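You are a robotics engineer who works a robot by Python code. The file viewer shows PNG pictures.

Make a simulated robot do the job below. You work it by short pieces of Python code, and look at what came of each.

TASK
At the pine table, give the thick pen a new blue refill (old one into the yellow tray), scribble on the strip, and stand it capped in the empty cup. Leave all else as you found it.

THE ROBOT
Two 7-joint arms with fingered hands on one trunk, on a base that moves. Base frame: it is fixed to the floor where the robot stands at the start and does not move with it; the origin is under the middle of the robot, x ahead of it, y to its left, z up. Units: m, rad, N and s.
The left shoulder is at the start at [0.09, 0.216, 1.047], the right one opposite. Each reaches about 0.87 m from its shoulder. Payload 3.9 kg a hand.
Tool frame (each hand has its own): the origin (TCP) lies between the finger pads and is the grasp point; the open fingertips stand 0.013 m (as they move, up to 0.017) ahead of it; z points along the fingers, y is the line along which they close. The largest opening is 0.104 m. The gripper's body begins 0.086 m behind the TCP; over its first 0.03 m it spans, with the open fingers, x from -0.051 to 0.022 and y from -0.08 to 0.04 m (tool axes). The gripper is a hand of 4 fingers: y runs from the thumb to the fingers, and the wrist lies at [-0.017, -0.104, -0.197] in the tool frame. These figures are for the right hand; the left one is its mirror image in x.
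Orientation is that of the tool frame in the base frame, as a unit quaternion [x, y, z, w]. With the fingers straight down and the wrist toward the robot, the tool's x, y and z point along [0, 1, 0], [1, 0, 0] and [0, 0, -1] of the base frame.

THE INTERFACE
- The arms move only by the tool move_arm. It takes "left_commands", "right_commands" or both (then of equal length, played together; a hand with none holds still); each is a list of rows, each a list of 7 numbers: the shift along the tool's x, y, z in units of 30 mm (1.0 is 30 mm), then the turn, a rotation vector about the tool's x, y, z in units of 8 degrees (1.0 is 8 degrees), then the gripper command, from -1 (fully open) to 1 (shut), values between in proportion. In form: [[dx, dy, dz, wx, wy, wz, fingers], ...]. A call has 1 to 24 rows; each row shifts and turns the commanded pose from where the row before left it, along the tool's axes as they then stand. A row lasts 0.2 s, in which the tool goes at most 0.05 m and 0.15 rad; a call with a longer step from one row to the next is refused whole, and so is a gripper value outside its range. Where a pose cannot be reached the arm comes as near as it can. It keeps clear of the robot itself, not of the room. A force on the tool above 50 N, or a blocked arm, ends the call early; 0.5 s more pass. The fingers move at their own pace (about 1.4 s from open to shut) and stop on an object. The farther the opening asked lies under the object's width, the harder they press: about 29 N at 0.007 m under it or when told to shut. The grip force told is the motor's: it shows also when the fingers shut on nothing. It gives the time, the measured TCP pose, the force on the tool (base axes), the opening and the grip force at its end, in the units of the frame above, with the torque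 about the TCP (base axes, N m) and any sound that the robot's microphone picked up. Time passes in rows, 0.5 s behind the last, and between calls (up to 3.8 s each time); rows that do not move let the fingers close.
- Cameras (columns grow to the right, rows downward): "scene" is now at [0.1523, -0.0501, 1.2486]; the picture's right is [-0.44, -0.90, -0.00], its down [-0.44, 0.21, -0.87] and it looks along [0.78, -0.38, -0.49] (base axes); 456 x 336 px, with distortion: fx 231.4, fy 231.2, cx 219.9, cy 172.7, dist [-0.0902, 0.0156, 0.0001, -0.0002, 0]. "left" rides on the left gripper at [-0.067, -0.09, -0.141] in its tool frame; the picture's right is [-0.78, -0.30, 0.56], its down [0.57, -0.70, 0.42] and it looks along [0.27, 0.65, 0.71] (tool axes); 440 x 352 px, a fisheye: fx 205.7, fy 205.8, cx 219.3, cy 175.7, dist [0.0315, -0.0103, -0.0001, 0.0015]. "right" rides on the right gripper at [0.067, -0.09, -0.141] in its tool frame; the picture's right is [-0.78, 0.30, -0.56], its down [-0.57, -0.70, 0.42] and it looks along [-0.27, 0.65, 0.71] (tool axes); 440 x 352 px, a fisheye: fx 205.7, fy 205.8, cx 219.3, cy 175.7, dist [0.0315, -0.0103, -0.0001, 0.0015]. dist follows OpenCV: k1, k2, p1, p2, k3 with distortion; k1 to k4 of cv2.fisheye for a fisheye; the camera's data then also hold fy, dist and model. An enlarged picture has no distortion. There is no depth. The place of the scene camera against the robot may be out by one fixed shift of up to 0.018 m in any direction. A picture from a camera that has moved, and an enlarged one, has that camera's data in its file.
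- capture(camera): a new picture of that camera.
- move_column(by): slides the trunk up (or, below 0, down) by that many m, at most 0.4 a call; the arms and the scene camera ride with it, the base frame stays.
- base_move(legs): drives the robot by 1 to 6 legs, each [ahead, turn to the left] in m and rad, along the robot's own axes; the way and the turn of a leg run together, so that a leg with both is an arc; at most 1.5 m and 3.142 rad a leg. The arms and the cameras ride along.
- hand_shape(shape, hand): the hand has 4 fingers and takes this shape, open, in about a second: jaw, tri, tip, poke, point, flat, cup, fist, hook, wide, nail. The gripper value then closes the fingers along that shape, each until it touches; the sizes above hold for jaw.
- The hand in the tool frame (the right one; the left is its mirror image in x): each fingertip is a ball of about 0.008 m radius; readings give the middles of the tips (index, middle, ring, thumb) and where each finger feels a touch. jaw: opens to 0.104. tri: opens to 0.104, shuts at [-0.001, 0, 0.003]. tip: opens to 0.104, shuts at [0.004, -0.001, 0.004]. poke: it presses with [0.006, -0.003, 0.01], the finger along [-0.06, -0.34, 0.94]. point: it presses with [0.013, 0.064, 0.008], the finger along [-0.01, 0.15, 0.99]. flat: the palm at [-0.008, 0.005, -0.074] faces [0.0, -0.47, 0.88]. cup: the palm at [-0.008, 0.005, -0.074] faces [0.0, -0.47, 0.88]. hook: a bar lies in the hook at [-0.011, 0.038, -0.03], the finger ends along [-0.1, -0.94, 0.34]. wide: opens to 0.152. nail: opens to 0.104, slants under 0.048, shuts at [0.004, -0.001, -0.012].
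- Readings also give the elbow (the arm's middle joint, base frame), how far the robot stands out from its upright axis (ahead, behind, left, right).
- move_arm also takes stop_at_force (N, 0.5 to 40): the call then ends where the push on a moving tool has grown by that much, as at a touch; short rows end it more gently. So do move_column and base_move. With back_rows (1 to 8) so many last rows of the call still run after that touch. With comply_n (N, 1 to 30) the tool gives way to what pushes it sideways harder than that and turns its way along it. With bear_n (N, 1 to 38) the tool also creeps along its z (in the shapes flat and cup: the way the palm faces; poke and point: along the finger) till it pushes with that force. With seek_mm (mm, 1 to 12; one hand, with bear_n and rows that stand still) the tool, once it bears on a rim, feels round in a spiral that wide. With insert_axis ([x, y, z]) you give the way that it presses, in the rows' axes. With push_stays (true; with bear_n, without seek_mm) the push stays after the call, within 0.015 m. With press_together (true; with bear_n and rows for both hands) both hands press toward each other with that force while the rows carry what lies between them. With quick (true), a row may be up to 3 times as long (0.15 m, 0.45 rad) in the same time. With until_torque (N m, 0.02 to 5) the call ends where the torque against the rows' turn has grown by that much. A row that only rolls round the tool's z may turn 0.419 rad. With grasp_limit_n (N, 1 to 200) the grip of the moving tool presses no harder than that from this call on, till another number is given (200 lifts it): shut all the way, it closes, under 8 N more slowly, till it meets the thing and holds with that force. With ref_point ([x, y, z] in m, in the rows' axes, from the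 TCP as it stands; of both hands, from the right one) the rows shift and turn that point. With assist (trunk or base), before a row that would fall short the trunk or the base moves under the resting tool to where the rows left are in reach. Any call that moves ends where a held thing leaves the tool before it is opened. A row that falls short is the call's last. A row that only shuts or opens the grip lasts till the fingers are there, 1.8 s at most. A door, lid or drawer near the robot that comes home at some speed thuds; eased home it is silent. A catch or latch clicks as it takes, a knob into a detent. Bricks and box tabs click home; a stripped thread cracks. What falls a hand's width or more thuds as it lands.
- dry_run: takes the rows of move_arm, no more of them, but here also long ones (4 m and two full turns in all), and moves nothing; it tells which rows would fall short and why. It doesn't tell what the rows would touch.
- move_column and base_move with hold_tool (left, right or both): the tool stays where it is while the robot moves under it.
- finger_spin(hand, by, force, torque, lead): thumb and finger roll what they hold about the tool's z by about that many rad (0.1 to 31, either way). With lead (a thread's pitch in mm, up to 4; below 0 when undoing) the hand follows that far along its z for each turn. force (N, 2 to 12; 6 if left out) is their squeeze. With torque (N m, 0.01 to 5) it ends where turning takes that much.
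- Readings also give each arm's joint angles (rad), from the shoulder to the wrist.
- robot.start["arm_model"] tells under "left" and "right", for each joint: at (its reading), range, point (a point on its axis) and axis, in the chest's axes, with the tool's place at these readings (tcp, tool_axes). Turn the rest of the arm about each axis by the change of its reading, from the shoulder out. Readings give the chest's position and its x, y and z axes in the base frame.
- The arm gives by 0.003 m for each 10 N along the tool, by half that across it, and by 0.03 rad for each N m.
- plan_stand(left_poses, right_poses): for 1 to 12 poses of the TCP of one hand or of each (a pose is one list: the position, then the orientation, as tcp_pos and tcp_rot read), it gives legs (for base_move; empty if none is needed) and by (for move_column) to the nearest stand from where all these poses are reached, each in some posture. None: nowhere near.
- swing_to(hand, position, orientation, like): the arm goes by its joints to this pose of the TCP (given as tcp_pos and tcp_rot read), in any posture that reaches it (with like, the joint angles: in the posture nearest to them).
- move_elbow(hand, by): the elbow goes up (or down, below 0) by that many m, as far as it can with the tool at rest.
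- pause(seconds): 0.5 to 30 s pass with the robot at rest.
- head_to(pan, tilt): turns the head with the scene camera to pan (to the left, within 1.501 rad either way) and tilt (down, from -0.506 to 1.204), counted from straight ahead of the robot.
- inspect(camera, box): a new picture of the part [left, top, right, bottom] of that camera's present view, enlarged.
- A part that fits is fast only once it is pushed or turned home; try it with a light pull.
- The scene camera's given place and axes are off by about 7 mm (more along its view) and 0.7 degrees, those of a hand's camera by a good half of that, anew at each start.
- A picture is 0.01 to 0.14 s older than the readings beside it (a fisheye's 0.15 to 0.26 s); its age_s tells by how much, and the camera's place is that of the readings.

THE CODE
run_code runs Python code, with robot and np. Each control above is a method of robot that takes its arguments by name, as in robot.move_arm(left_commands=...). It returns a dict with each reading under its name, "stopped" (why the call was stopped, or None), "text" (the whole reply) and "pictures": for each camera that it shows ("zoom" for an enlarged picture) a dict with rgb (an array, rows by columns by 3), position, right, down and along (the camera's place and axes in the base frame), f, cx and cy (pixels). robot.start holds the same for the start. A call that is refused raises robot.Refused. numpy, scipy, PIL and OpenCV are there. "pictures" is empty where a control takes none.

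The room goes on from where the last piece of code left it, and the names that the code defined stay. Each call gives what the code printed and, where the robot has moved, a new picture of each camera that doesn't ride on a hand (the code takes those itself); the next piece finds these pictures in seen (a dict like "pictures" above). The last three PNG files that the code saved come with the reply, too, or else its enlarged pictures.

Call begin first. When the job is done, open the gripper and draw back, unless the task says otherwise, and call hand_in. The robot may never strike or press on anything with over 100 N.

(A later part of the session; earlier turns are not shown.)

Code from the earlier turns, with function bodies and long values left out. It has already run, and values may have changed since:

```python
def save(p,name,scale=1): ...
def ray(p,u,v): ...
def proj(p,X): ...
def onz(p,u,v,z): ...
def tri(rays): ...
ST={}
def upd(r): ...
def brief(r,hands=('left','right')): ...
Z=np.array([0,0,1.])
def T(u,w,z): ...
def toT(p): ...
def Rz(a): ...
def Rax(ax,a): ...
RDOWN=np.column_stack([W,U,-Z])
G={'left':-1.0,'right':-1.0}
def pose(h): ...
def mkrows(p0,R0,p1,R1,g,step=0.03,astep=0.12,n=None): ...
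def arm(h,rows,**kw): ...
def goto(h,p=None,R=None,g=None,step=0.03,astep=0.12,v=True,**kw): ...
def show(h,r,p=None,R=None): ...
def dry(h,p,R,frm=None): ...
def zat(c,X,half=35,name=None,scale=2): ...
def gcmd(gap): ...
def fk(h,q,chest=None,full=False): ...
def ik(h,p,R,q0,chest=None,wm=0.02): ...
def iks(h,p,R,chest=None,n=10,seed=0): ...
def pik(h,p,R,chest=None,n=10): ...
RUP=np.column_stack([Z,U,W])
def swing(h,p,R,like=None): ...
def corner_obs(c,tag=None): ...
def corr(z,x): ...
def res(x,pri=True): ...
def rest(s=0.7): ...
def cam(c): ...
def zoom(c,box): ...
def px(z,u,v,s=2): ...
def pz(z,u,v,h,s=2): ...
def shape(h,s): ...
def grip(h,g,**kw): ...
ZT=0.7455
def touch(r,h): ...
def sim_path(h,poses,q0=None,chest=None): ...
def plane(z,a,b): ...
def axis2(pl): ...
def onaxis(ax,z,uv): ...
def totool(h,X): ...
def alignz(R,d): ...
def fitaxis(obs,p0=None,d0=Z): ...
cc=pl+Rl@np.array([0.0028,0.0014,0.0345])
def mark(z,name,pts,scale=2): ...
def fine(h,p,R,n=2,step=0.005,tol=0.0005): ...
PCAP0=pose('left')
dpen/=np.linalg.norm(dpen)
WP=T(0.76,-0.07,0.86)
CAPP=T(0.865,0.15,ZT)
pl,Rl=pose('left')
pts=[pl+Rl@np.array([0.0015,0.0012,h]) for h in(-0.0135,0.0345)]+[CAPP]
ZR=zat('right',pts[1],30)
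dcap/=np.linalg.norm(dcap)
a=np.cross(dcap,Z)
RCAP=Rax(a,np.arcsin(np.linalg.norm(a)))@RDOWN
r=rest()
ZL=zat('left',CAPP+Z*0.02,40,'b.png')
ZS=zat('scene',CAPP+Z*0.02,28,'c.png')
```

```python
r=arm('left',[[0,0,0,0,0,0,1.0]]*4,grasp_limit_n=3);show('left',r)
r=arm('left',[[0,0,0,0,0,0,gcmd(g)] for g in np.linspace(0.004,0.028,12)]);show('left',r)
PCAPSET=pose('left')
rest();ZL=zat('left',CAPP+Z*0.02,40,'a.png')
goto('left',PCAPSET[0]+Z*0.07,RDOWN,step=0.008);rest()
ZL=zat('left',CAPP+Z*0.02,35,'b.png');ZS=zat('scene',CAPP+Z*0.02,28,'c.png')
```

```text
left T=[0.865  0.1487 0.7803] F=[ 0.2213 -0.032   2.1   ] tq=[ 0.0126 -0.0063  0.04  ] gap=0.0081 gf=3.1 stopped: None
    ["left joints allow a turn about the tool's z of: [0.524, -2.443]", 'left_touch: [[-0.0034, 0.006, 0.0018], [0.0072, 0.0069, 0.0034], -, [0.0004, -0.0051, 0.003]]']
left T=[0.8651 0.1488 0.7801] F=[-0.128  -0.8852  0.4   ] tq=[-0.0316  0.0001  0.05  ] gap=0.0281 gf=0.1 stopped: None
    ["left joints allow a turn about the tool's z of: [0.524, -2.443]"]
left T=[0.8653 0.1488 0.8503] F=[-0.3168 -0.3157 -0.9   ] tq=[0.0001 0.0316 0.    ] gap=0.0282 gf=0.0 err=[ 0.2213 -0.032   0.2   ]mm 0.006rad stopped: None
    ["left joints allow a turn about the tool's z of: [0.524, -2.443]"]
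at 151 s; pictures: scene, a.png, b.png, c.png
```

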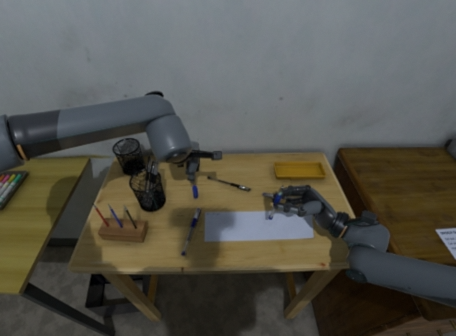

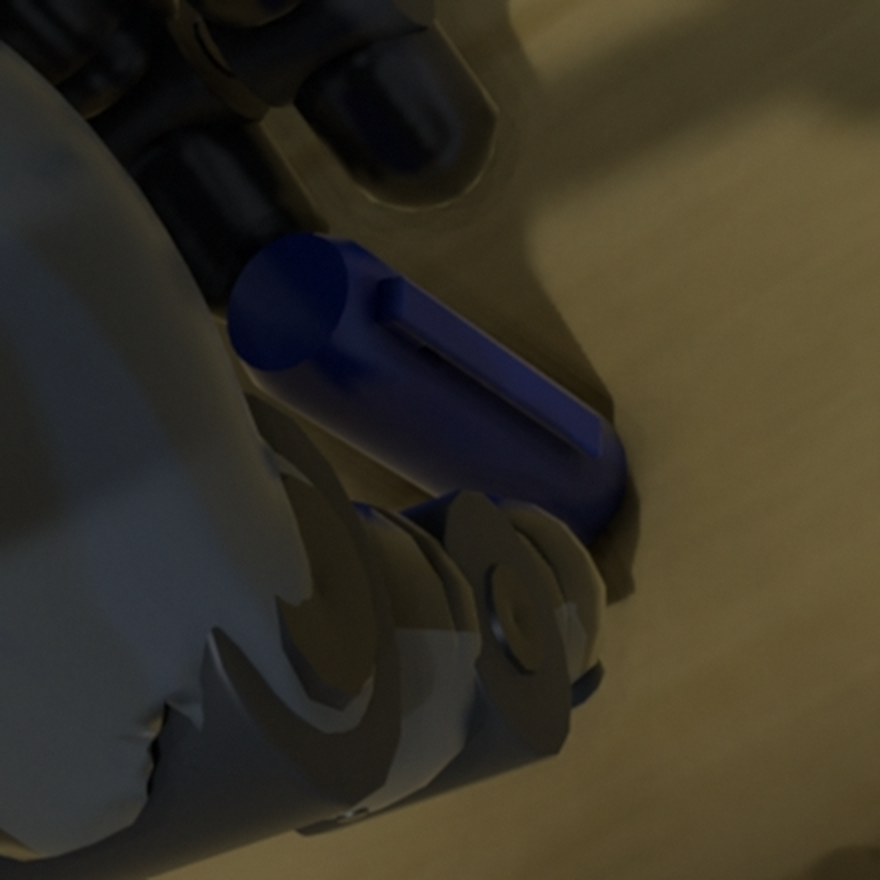

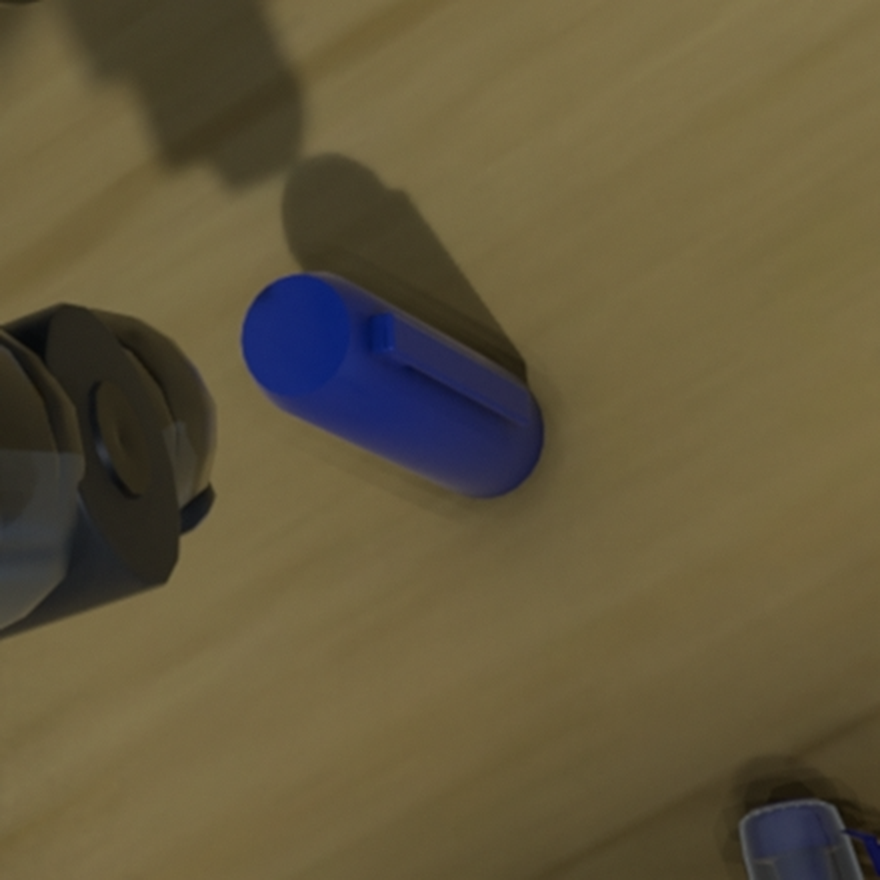

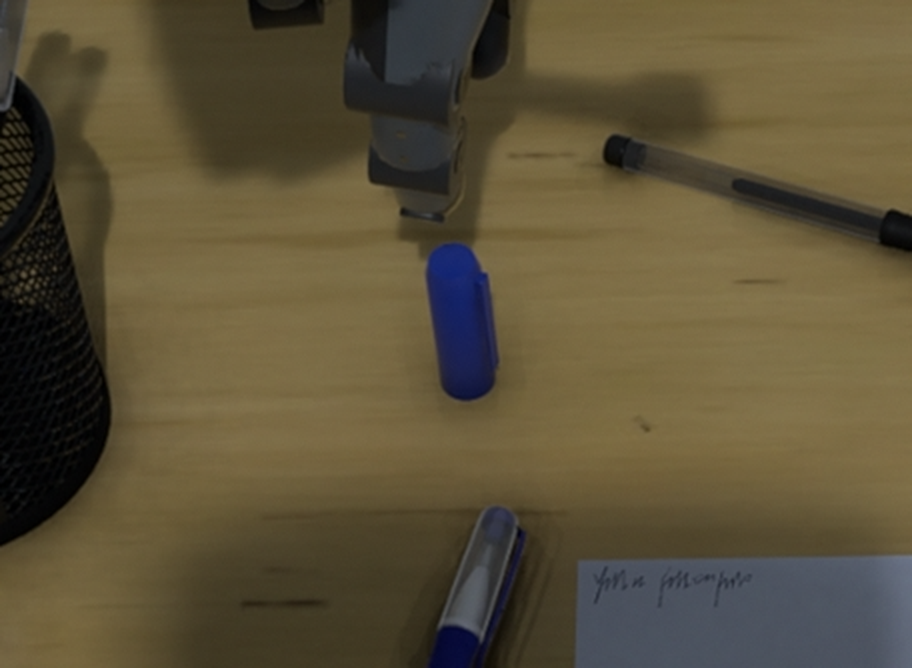

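```python
ZLcap=ZL
print('cap top',pz(ZL,296,334,ZT+0.0485), 'base',pz(ZL,486,432,ZT))
goto('left',T(0.80,0.12,1.02),RDOWN,step=0.03)
for yaw in(-0.7,-1.0):
    RW=Rz(yaw)@RDOWN;print('yaw',yaw)
    for nm,p in dict(work=T(0.76,-0.07,0.90),workhi=T(0.76,-0.07,1.04),park=T(0.85,0.06,0.757),refill=T(0.75,0.33,0.85),refillhi=T(0.75,0.33,1.0)).items():
        print(nm);pik('left',p,RW,n=6)
rest();Zb=zat('scene',T(0.75,0.33,0.8),32,'a.png')
```

```text
cap top [0.8655 0.1486 0.794 ] base [0.8658 0.149  0.7455]
left T=[0.7984 0.1184 1.0196] F=[-0.2853 -0.4106  1.    ] tq=[-0.0189  0.0253  0.    ] gap=0.0282 gf=0.0 err=[-1.6011 -1.642  -0.4   ]mm 0.002rad stopped: None
    ["left joints allow a turn about the tool's z of: [0.698, -5.585]"]
yaw -0.7
work
    [ 1.78  0.63 -1.62  1.63 -1.79  0.79 -2.28] margin 0.72 elbow [0.63 0.33 1.21]
    [ 2.31  0.46 -2.27  1.96  0.87 -0.3   1.87] margin 0.30 elbow [0.57 0.25 1.33]
workhi
    [ 1.86  0.72 -1.39  1.59 -1.57  1.04 -2.48] margin 0.52 elbow [0.61 0.34 1.25]
    [ 2.81  0.37 -2.56  1.86  0.48  0.27  2.54] margin 0.00 elbow [0.46 0.2  1.41]
park
    [ 1.45  0.75 -1.75  1.4  -1.73  0.46 -2.74] margin 0.27 elbow [0.62 0.39 1.13]
    [ 0.51  0.25 -0.35  1.46 -2.57  1.2   2.9 ] margin 0.10 elbow [0.51 0.34 0.88]
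refill
    [ 1.03  1.74 -1.42  1.95 -1.14  0.5   2.61] margin 0.39 elbow [0.41 0.57 1.18]
refillhi
    [ 1.    1.88 -1.01  1.97 -1.02  0.85  2.7 ] margin 0.30 elbow [0.37 0.56 1.21]
yaw -1.0
work
    [ 2.27  0.48 -2.36  1.78  0.1   0.06  2.34] margin 0.21 elbow [0.58 0.26 1.32]
    [ 1.61  0.66 -1.51  1.58 -1.62  0.74 -2.83] margin 0.18 elbow [0.63 0.35 1.17]
workhi
    [ 2.52  0.61 -2.34  1.71 -0.09  0.39  2.62] margin 0.22 elbow [0.52 0.28 1.38]
    [ 1.67  0.7  -1.22  1.54 -1.51  1.05 -2.91] margin 0.09 elbow [0.62 0.35 1.2 ]
park
    [ 1.42  0.75 -1.83  1.32 -1.07  0.38  2.67] margin 0.33 elbow [0.62 0.39 1.12]
refill
    [ 0.87  1.68 -1.26  1.85 -0.91  0.66  2.13] margin 0.66 elbow [0.42 0.57 1.16]
refillhi
    [ 1.09  1.82 -1.13  1.87 -0.85  0.97  2.3 ] margin 0.64 elbow [0.39 0.56 1.2 ]
at 153 s; pictures: scene, a.png
```

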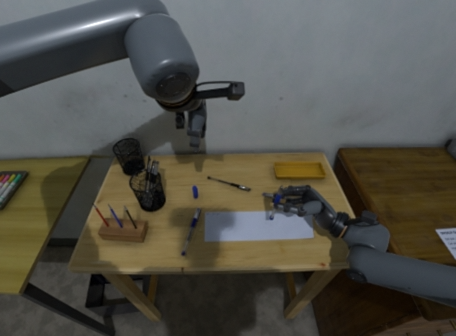

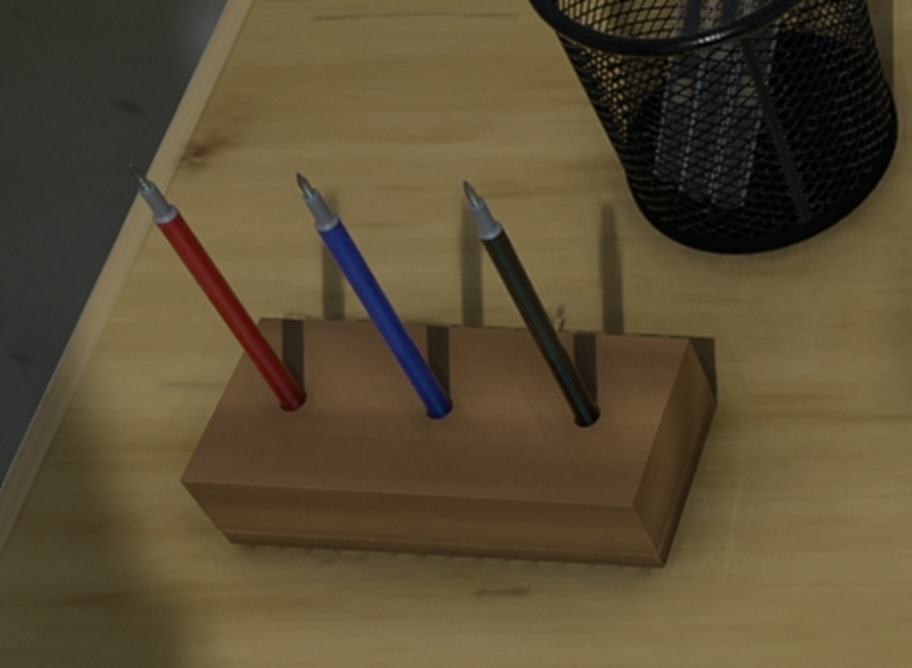

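```python
RW=Rz(-0.7)@RDOWN
shape('left','tip')
goto('left',T(0.76,-0.066,1.0),RW,g=gcmd(0.028))
goto('left',T(0.76,-0.066,0.945),RW,step=0.015);r=rest(1);show('right',r);print(r['left_fingertips'],r['left_joint angles'])
c0=T(0.758,-0.067,0.895)
ZR=zat('right',c0,40,'a.png');ZL=zat('left',c0-Z*0.03,45,'b.png');ZS=zat('scene',c0-Z*0.04,28,'c.png')
```

```text
left tip [[-0.0116, 0.0523, 0.0053], [0.0107, -0.0041, -0.0414], [0.0298, -0.0074, -0.0545], [-0.0011, -0.0591, 0.0022]] 0.0951
left T=[ 0.7584 -0.0648  1.0002] F=[-0.0613  1.1385  0.    ] tq=[-0.0189  0.0253  0.01  ] gap=0.0281 gf=0.1 err=[-1.6084  1.1738  0.2   ]mm 0.006rad stopped: None
    ["left joints allow a turn about the tool's z of: [0.349, -2.094]"]
left T=[ 0.7628 -0.0662  0.9459] F=[ 0.4421 -0.3802  0.3   ] tq=[0.0475 0.0157 0.01  ] gap=0.0277 gf=0.1 err=[ 2.7531 -0.2253  0.9   ]mm 0.008rad stopped: None
    ["left joints allow a turn about the tool's z of: [0.349, -2.269]"]
right T=[ 0.7606 -0.0704  0.8597] F=[-0.5364  0.665  -0.2   ] tq=[0.019  0.0063 0.    ] gap=0.0036 gf=20.2 stopped: None
    ['right_touch: [[0.0081, 0.0017, 0.004], [-0.0113, 0.0016, 0.0042], -, [-0.0005, -0.0095, 0.0028]]']
[[-0.0092, 0.0208, 0.0036], [0.0113, -0.0032, -0.0465], [0.0298, -0.0074, -0.0545], [-0.0002, -0.0225, 0.0036]] [1.555, 0.646, -1.265, 1.651, -1.897, 1.073, -2.419]
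at 159 s; pictures: scene, a.png, b.png, c.png
```

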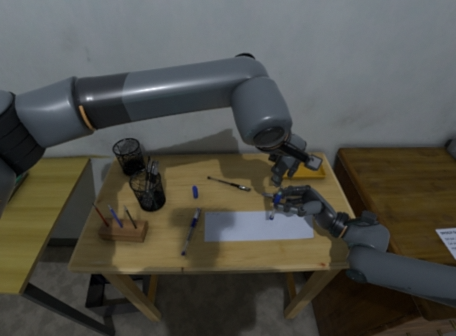

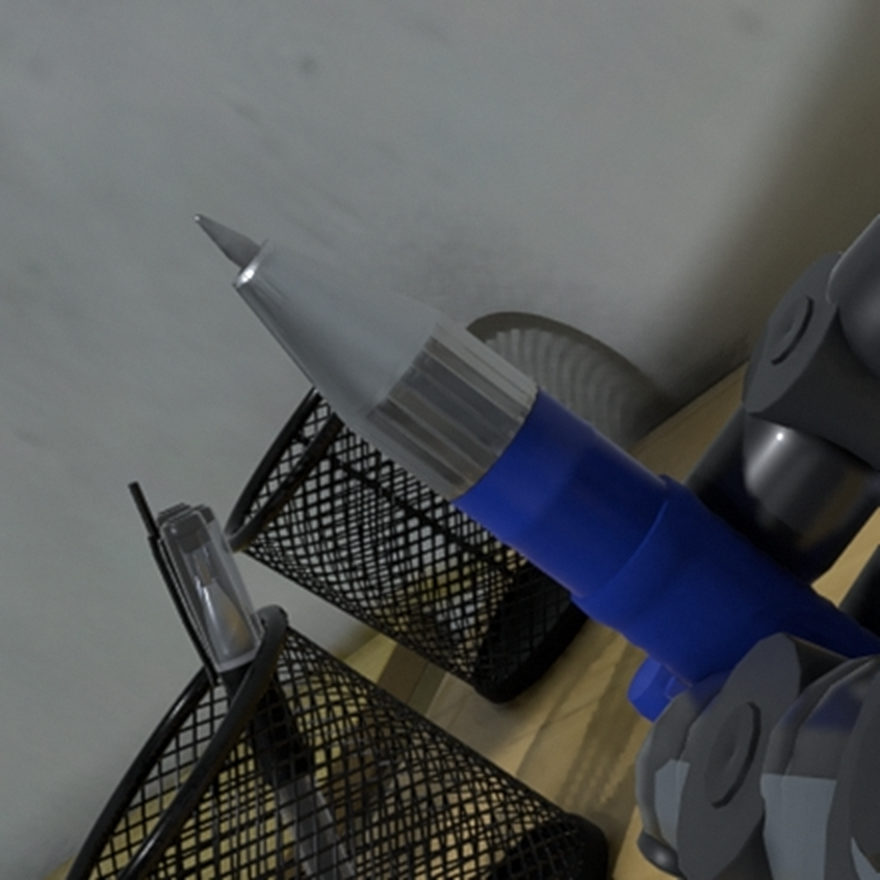

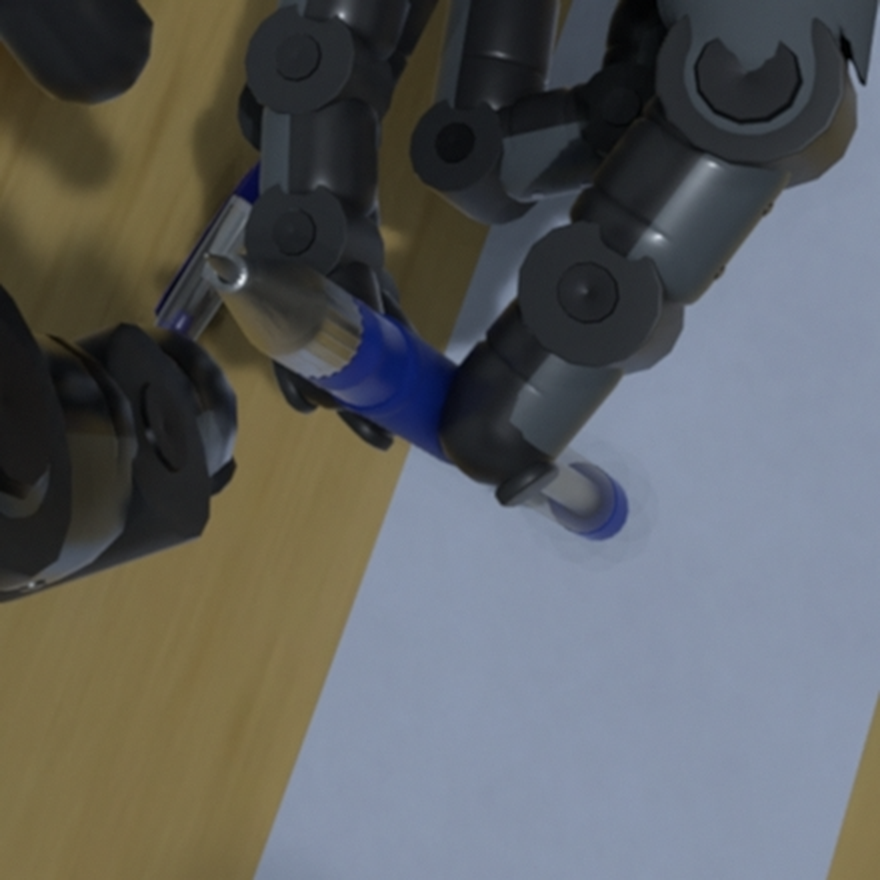

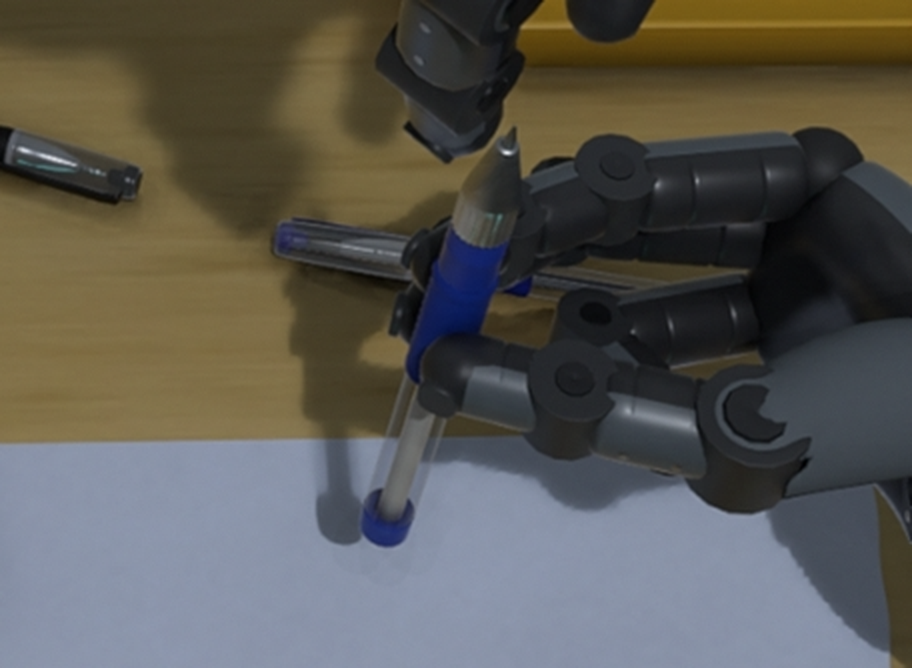

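```python
ax=fitaxis([(ZR,(197,216),1),(ZR,(495.5,445),1),(ZR,(621,538),1),(ZL,(207,255),1),(ZL,(332,339),1),(ZL,(590,501),1),(ZS,(515,128),.3),(ZS,(387,521),.3)])
for nm,z,uv in(('tip',ZR,(197,216)),('conetop',ZR,(251,263)),('bandtop',ZR,(392,366)),('bandbase',ZR,(495.5,445)),('step',ZR,(621,538)),('tipL',ZL,(207,255)),('plugL',ZL,(590,501)),('tipS',ZS,(515,128)),('plugS',ZS,(387,521))):
    X=onaxis(ax,z,uv);print(nm,toT(X),totool('right',X))
print(tri([px(ZR,197,216),px(ZL,207,255)]))
Xb=onaxis(ax,ZR,(495.5,445));print('band dia',np.linalg.norm(px(ZR,539,388)[1]-px(ZR,452,502)[1])*np.linalg.norm(Xb-ZR['position']), 'grip dia',np.linalg.norm(px(ZR,668,476)[1]-px(ZR,574,600)[1])*np.linalg.norm(Xb-ZR['position']))
print(ST['right_fingertips'])
```

```text
axis [ 0.7558 -0.0674  0.86  ] [ 0.0319 -0.0544  0.998 ] res mm [-0.07  0.14  0.02 -0.27  0.14 -0.18  0.56  0.41]
tip [ 0.7578 -0.0707  0.9214] [ 0.0617 -0.0027 -0.0003]
conetop [ 0.7576 -0.0704  0.9161] [ 0.0564 -0.0029 -0.    ]
bandtop [ 0.7572 -0.0697  0.9026] [ 0.0429 -0.0033  0.0007]
bandbase [ 0.7569 -0.0691  0.8922] [ 0.0325 -0.0037  0.0013]
step [ 0.7564 -0.0684  0.8791] [ 0.0194 -0.0041  0.002 ]
tipL [ 0.7578 -0.0708  0.9223] [ 0.0626 -0.0027 -0.0004]
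plugL [ 0.7538 -0.0639  0.7969] [-0.0628 -0.0068  0.0066]
tipS [ 0.7577 -0.0706  0.9183] [ 0.0586 -0.0028 -0.0002]
plugS [ 0.7536 -0.0636  0.7903] [-0.0694 -0.007   0.0069]
(array([ 0.6972, -0.3058,  0.9215]), [0.00025211118199740327, 0.000252111181997657])
band dia 0.011285555904826657 grip dia 0.012273989333139978
[[0.0071, 0.0083, 0.004], [-0.0102, 0.0083, 0.0037], [-0.0303, -0.0045, -0.064], [-0.0002, -0.0152, 0.0029]]
at 159 s; pictures: none, as the robot has not moved
```

```python
pr,Rr=pose('right')
PEN={'base':totool('right',Xb),'d':Rr.T@ax[1]}
def penw():
    p,R=pose('right');return p+R@PEN['base'],R@PEN['d']
def plumb(target):
    p,R=pose('right');d=R@PEN['d'];a=np.cross(d,Z);R2=Rax(a,np.arcsin(np.linalg.norm(a)))@R
    return target-R2@PEN['base'],R2
WB=T(0.757,-0.069,0.892)
PRW,RRW=plumb(WB)
goto('right',PRW,RRW,step=0.003,astep=0.02,v=False);fine('right',PRW,RRW)
b,d=penw();print(toT(b),toT(d))
PINCH=np.array([-0.004,-0.001,0.0035])
PLW=b+Z*0.0062-RW@PINCH
goto('left',PLW+Z*0.03,RW,step=0.01,v=False);fine('left',PLW,RW,step=0.006)
rest();pts=[b,b+d*0.0104,b+d*0.0292]
ZR=zat('right',b+Z*0.008,40);ZL=zat('left',b,35);ZS=zat('scene',b,25)
mark(ZR,'a.png',pts);mark(ZL,'b.png',pts);mark(ZS,'c.png',pts)
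```

```text
right T=[ 0.7617 -0.0713  0.8599] F=[-0.4757 -0.7897 -0.2   ] tq=[-0.0158  0.0158  0.02  ] gap=0.0036 gf=19.5 err=[-0.0388  0.7443  0.1164]mm 0.007rad stopped: None
    ['right_touch: [[0.0071, 0.0034, 0.0038], [-0.0111, 0.0031, 0.0035], -, [0.0004, -0.0083, 0.0031]]']
[ 0.7569 -0.0681  0.8921] [-0.0031  0.0058  1.    ]
left T=[ 0.7613 -0.0663  0.9021] F=[-0.4432 -0.2522  0.8   ] tq=[0.0253 0.0189 0.03  ] gap=0.0277 gf=0.1 err=[ 1.1052 -0.6186  0.3169]mm 0.009rad stopped: None
at 168 s; pictures: scene, a.png, b.png, c.png
```

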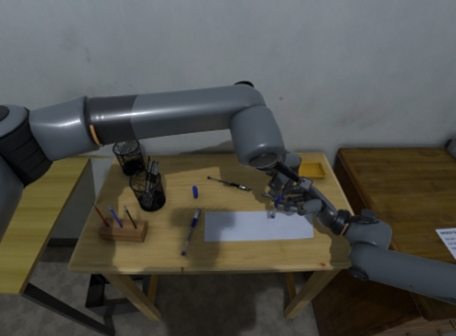

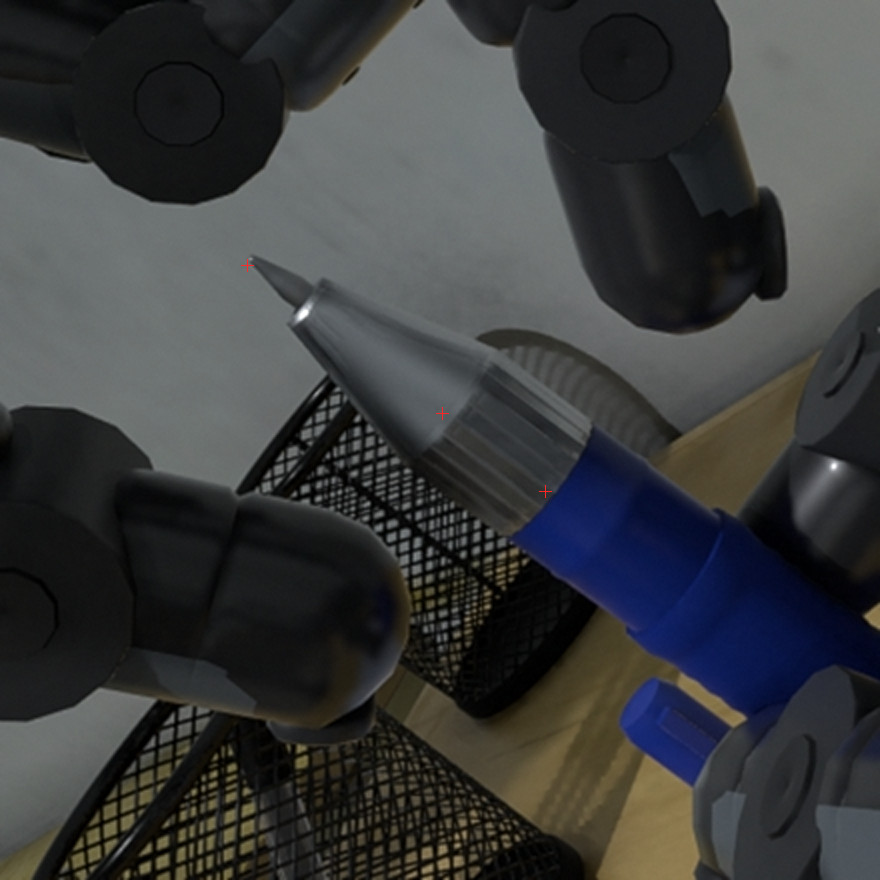

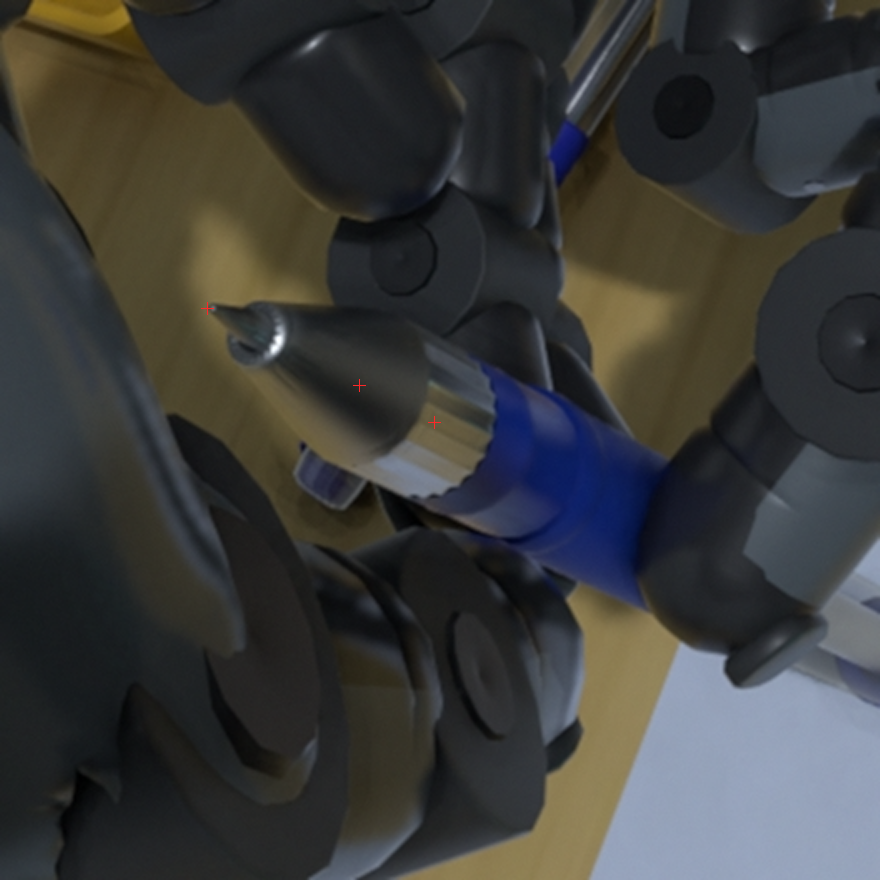

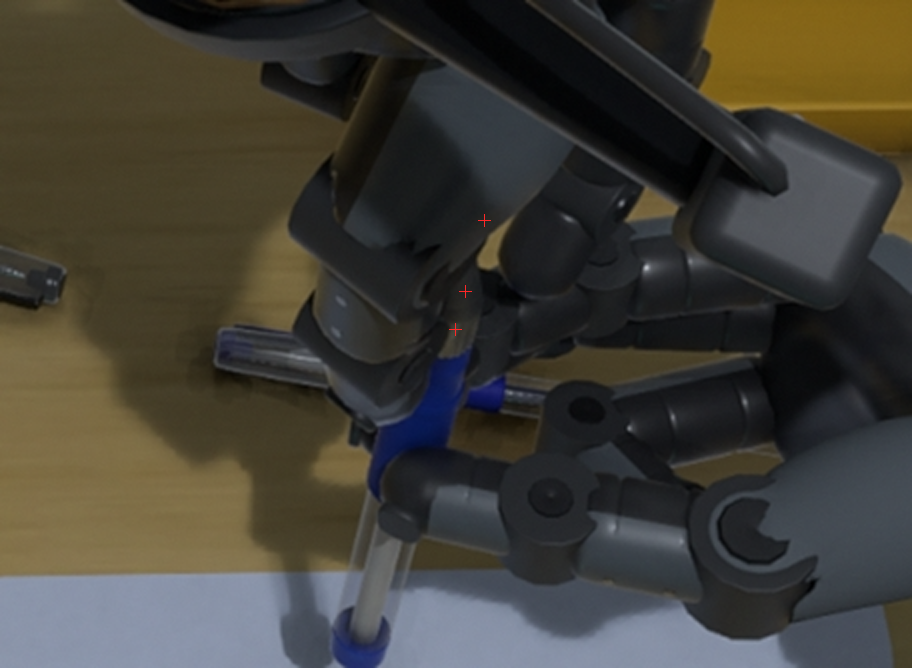

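```python
r=arm('left',[[0,0,0,0,0,0,1.0]],grasp_limit_n=5);r=rest(1.5);show('left',r);show('right',r);print(r['left_fingertips'],toT(np.array(r['left_mean force'])),toT(np.array(r['right_mean force'])))
ZR=zat('right',b+Z*0.008,40);ZL=zat('left',b,35)
mark(ZR,'a.png',pts);mark(ZL,'b.png',pts)
```

```text
left T=[ 0.7612 -0.0664  0.9022] F=[-0.0635 -0.1264  0.7   ] tq=[-0.0222 -0.0284 -0.02  ] gap=0.0044 gf=3.4 stopped: None
    ['left_touch: [[-0.0031, 0.004, 0.0054], -, -, [-0.0001, -0.0076, 0.0026]]']
right T=[ 0.7617 -0.0711  0.8599] F=[0.601  0.0938 0.7   ] tq=[-0.0316  0.0001  0.    ] gap=0.0036 gf=20.1 stopped: None
    ['right_touch: [[0.0086, 0.0025, 0.0039], [-0.0107, 0.0033, 0.0044], -, [0.0002, -0.0093, 0.0032]]']
[[-0.0076, 0.0071, 0.0047], [0.0111, -0.0034, -0.053], [0.0303, -0.0068, -0.0585], [0.0008, -0.0155, 0.0033]] [-0.3966 -0.7741 -0.02  ] [ 0.3492  0.7583 -0.28  ]
at 171 s; pictures: scene, a.png, b.png
```

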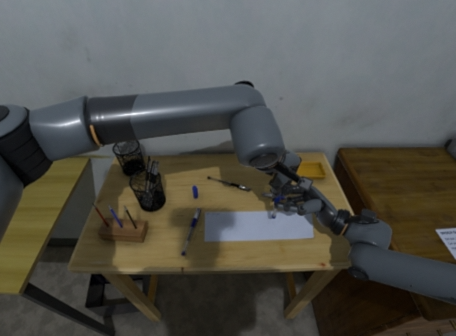

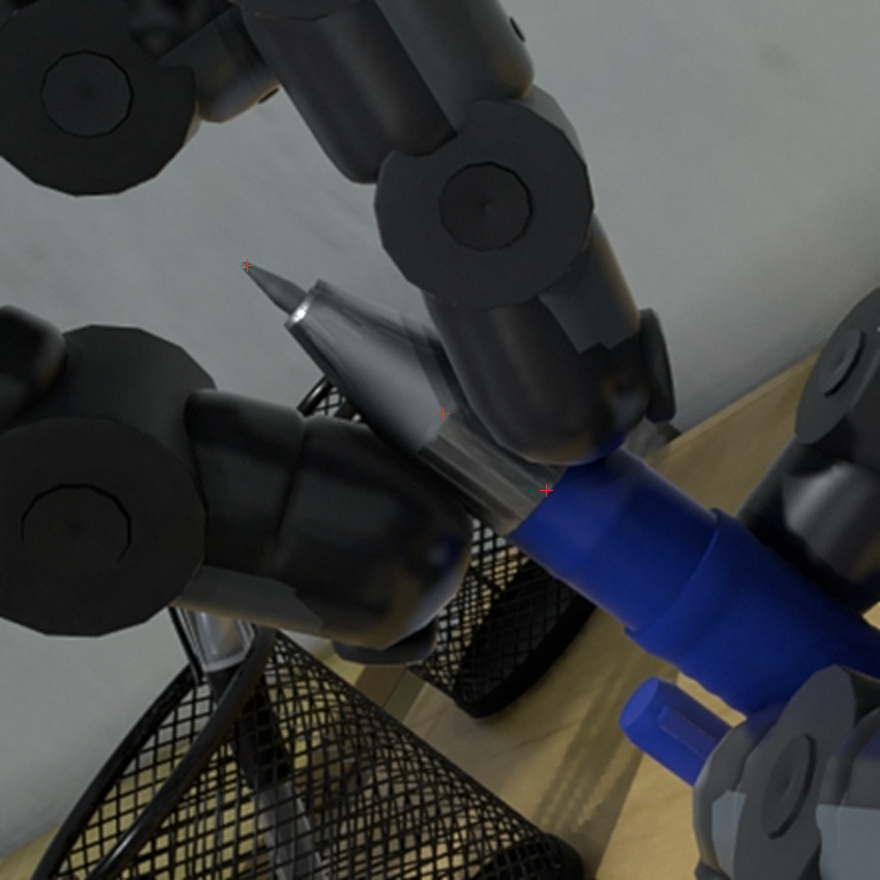

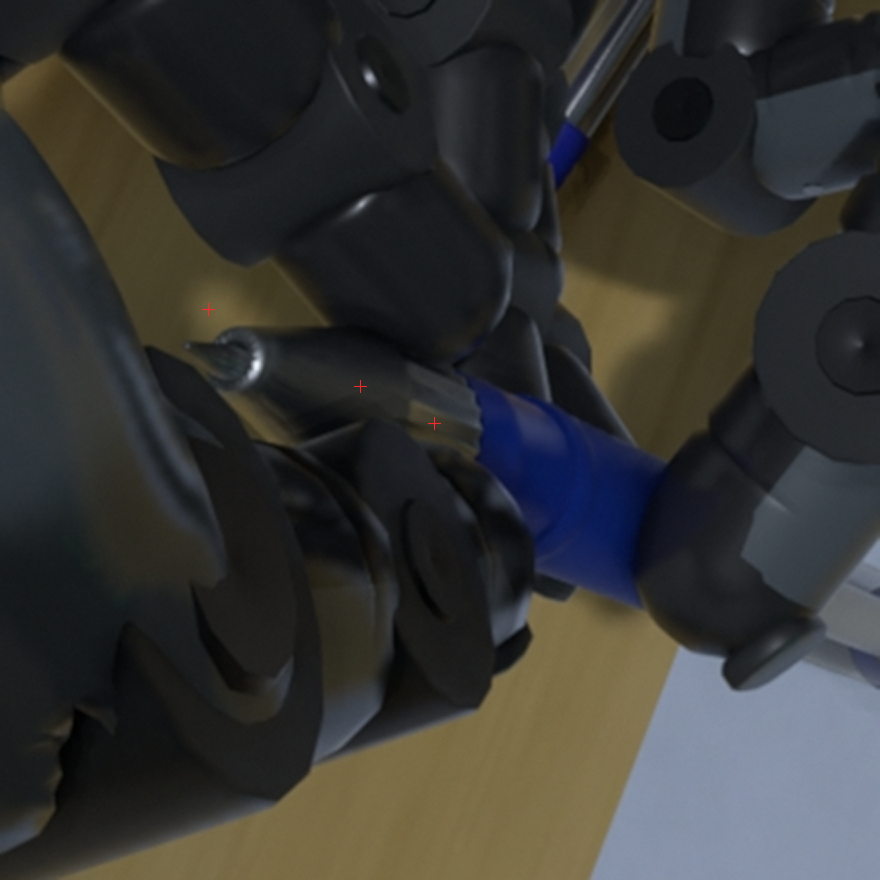

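```python
def nudge(h,dT,n=2,**kw):
    p,R=pose(h);d=R.T@T(*dT)/n
    return arm(h,[[*map(float,d/0.03),0,0,0,G[h]]]*n,**kw)
def mf(s=1.0):
    r=rest(s);print('meanF L',toT(np.array(r['left_mean force'])),'R',toT(np.array(r['right_mean force'])),'L',toT(pose('left')[0]),'R',toT(pose('right')[0]),'gaps',r['left_finger_gap'],r['right_finger_gap'],'gf',r['left_grip_force'],r['right_grip_force']);print('   ',touch(r,'left'),touch(r,'right'));return r
nudge('left',(-0.0006,-0.0018,0.0005));r=mf(1.5);print(r['left_fingertips'])
ZL=zat('left',b,35);mark(ZL,'a.png',pts)
r=upd(robot.finger_spin(hand='left',by=-1.5,force=8,lead=-0.8));print(r['text'])
r=mf()
ZR=zat('right',b+Z*0.008,40);ZL=zat('left',b,35)
mark(ZR,'b.png',pts);mark(ZL,'c.png',pts)
```

```text
meanF L [ 0.0092 -0.155  -0.03  ] R [ 0.1549 -0.054   0.24  ] L [ 0.7605 -0.0681  0.9026] R [ 0.7616 -0.0713  0.8599] gaps 0.0042 0.0036 gf 3.5 20.0
    ['left_touch: [[-0.0035, 0.0027, 0.0053], -, -, [-0.0012, -0.0069, 0.0032]]'] ['right_touch: [[0.0076, 0.0027, 0.0044], [-0.0111, 0.002, 0.0043], -, [0.0011, -0.0092, 0.0029]]']
[[-0.0076, 0.0071, 0.0047], [0.0111, -0.0034, -0.053], [0.0303, -0.0068, -0.0585], [0.0002, -0.0137, 0.0031]]
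time: 180.8
left_tcp_pos: [0.7014, -0.3037, 0.9027]
left_tcp_rot: [0.519, 0.855, -0.001, -0.003]
left_contact_force: [0.1, 0.1, 0.3]
left_mean force: [-0.54, -0.5, -0.14]
left_torque: [-0.01, -0.02, 0.01]
left_finger_gap: 0.0106
left_grip_force: 0.1
left_shape: tip
left_fingertips: [[-0.0076, 0.0118, 0.0044], [0.0111, -0.0029, -0.0461], [0.0294, -0.0069, -0.0539], [0.0002, -0.0137, 0.0031]]
left_joint angles: [1.73, 0.166, -1.417, 1.197, -1.946, 1.813, -1.025]
left_elbow: [0.66, -0.0072, 1.1642]
right_tcp_pos: [0.7006, -0.3073, 0.8599]
right_tcp_rot: [0.582, 0.438, 0.562, -0.392]
right_contact_force: [-0.1, 0.3, -0.2]
right_mean force: [0.29, 0.37, -0.02]
right_torque: [0.0, 0.03, 0.0]
right_finger_gap: 0.0024
right_grip_force: 19.6
right_shape: tri
right_fingertips: [[0.0071, 0.0083, 0.004], [-0.0114, 0.008, 0.0046], [-0.0303, -0.0045, -0.064], [-0.0003, -0.0132, 0.0031]]
right_touch: [[0.0074, 0.0038, 0.0043], [-0.0111, 0.0029, 0.0046], -, [-0.0003, -0.0094, 0.0029]]
right_joint angles: [0.344, 1.337, -1.091, 1.998, 0.853, 0.532, 1.621]
right_elbow: [0.2482, -0.5351, 1.0377]
trunk travel left (down, up): [-0.569, 0.371]
robot x, y, heading: [0.2676, -0.0176, -0.321]
stands out: [0.553, 0.239, 0.293, 0.562]
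chest position: [0.2664, -0.0192, 1.1157]
chest axes: [[0.949, -0.3152, -0.0002], [0.3152, 0.949, 0.0001], [0.0001, -0.0002, 1.0]]
head pan, tilt: [-0.002, 0.798]
fingers rolled: -1.501
strokes: 2
meanF L [-0.221   0.1901  0.07  ] R [-0.0826 -0.1959  0.07  ] L [ 0.7613 -0.0676  0.9027] R [ 0.7617 -0.0713  0.86  ] gaps 0.0106 0.0024 gf 0.0 20.0
    [] ['right_touch: [[0.0082, 0.0037, 0.0035], [-0.011, 0.0031, 0.0041], -, [0.0001, -0.0089, 0.003]]']
at 182 s; pictures: scene, a.png, b.png, c.png
```

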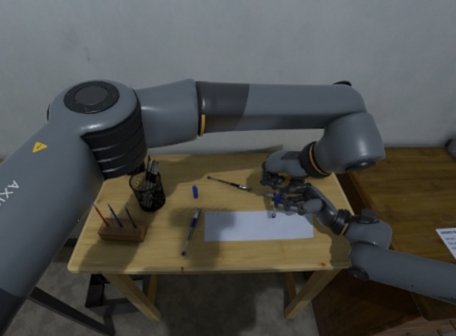

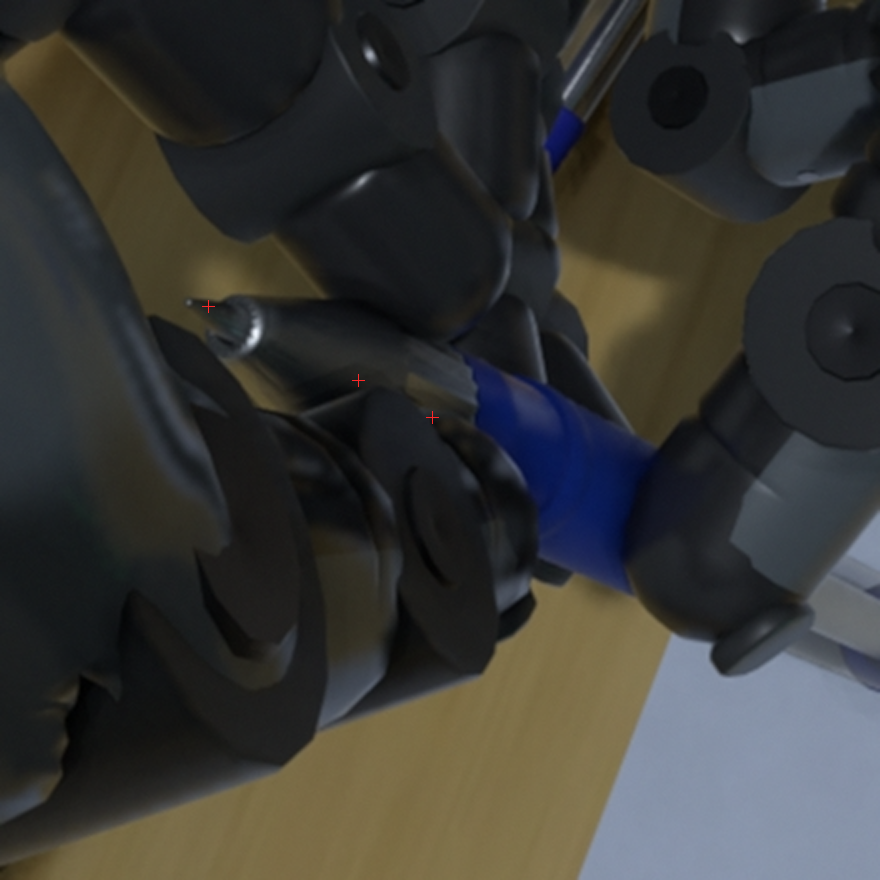

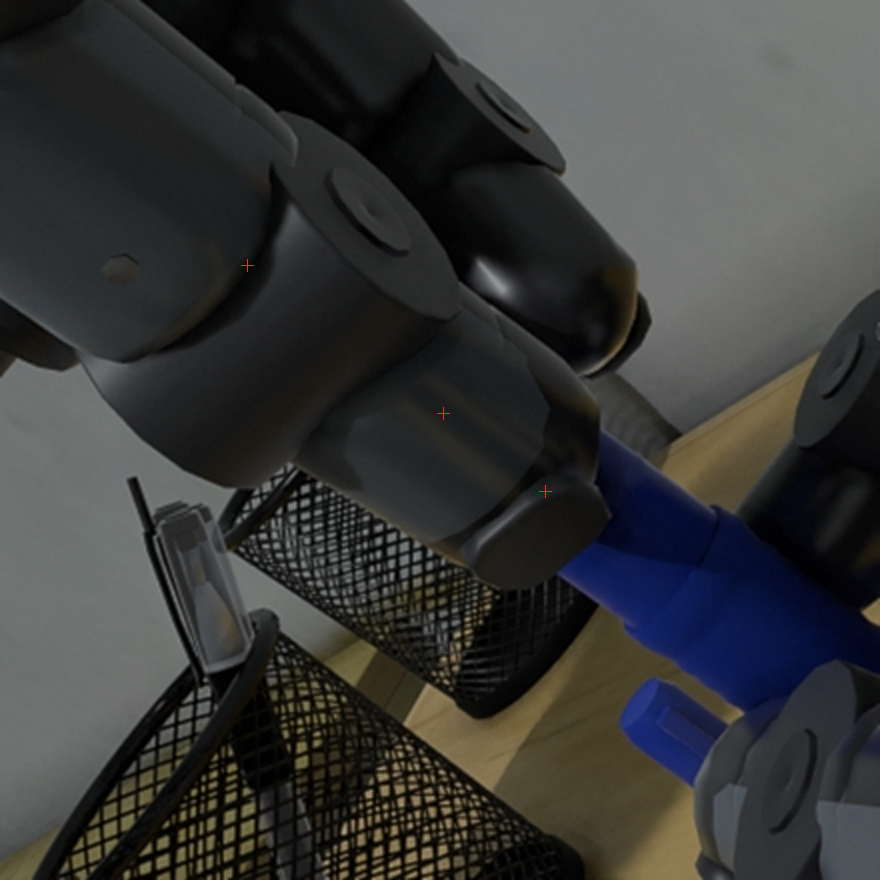

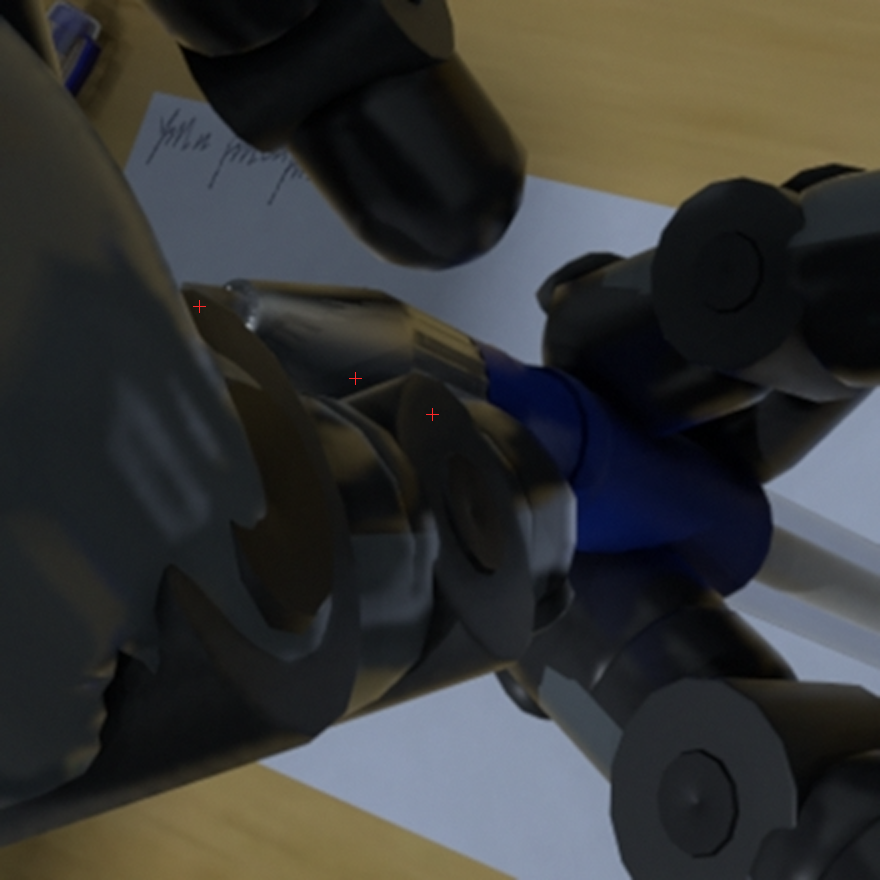

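```python
G['left']=gcmd(0.0106)
grip('left',gcmd(0.028))
p,R=pose('left');goto('left',p+Z*0.045,R,step=0.01,v=False)
goto('left',b+Z*0.055,RW,astep=0.14);shape('left','tri');grip('left',gcmd(0.028));r=rest(1);print(r['left_joint angles'])
ZR=zat('right',b+Z*0.008,40,'a.png');ZL=zat('left',b-Z*0.03,45,'b.png')
```

```text
left T=[ 0.7613 -0.0676  0.9027] F=[ 1.1694 -0.3499  0.4   ] tq=[ 0.0063 -0.019   0.    ] gap=0.0276 gf=0.1 stopped: None
    ["left joints allow a turn about the tool's z of: [1.745, -0.873]"]
    tips [[-0.0089, 0.0213, 0.0036], [0.0111, -0.0029, -0.0461], [0.0294, -0.0069, -0.0539], [-0.0002, -0.0232, 0.0022]]
left T=[ 0.7586 -0.0675  0.9474] F=[0.7285 0.6628 0.1   ] tq=[-0.0252  0.0443  0.01  ] gap=0.0277 gf=0.1 err=[1.7885 0.5995 0.3169]mm 0.012rad stopped: None
    ["left joints allow a turn about the tool's z of: [0.349, -2.269]"]
left tri [[-0.0126, 0.0579, 0.0028], [0.0114, 0.0537, 0.0032], [0.0294, -0.0069, -0.0539], [0.0006, -0.06, 0.001]] 0.0991
left T=[ 0.7587 -0.0679  0.9473] F=[-0.7257  0.9183  0.3   ] tq=[-0.0253 -0.0189  0.04  ] gap=0.0296 gf=0.1 stopped: None
    ["left joints allow a turn about the tool's z of: [0.349, -2.269]"]
    tips [[-0.0096, 0.0217, 0.0043], [0.0105, 0.0221, 0.0045], [0.0301, -0.0068, -0.0547], [-0.0002, -0.0227, 0.0023]]
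[1.688, 0.663, -1.426, 1.662, -1.826, 0.956, -2.349]
at 191 s; pictures: scene, a.png, b.png
```

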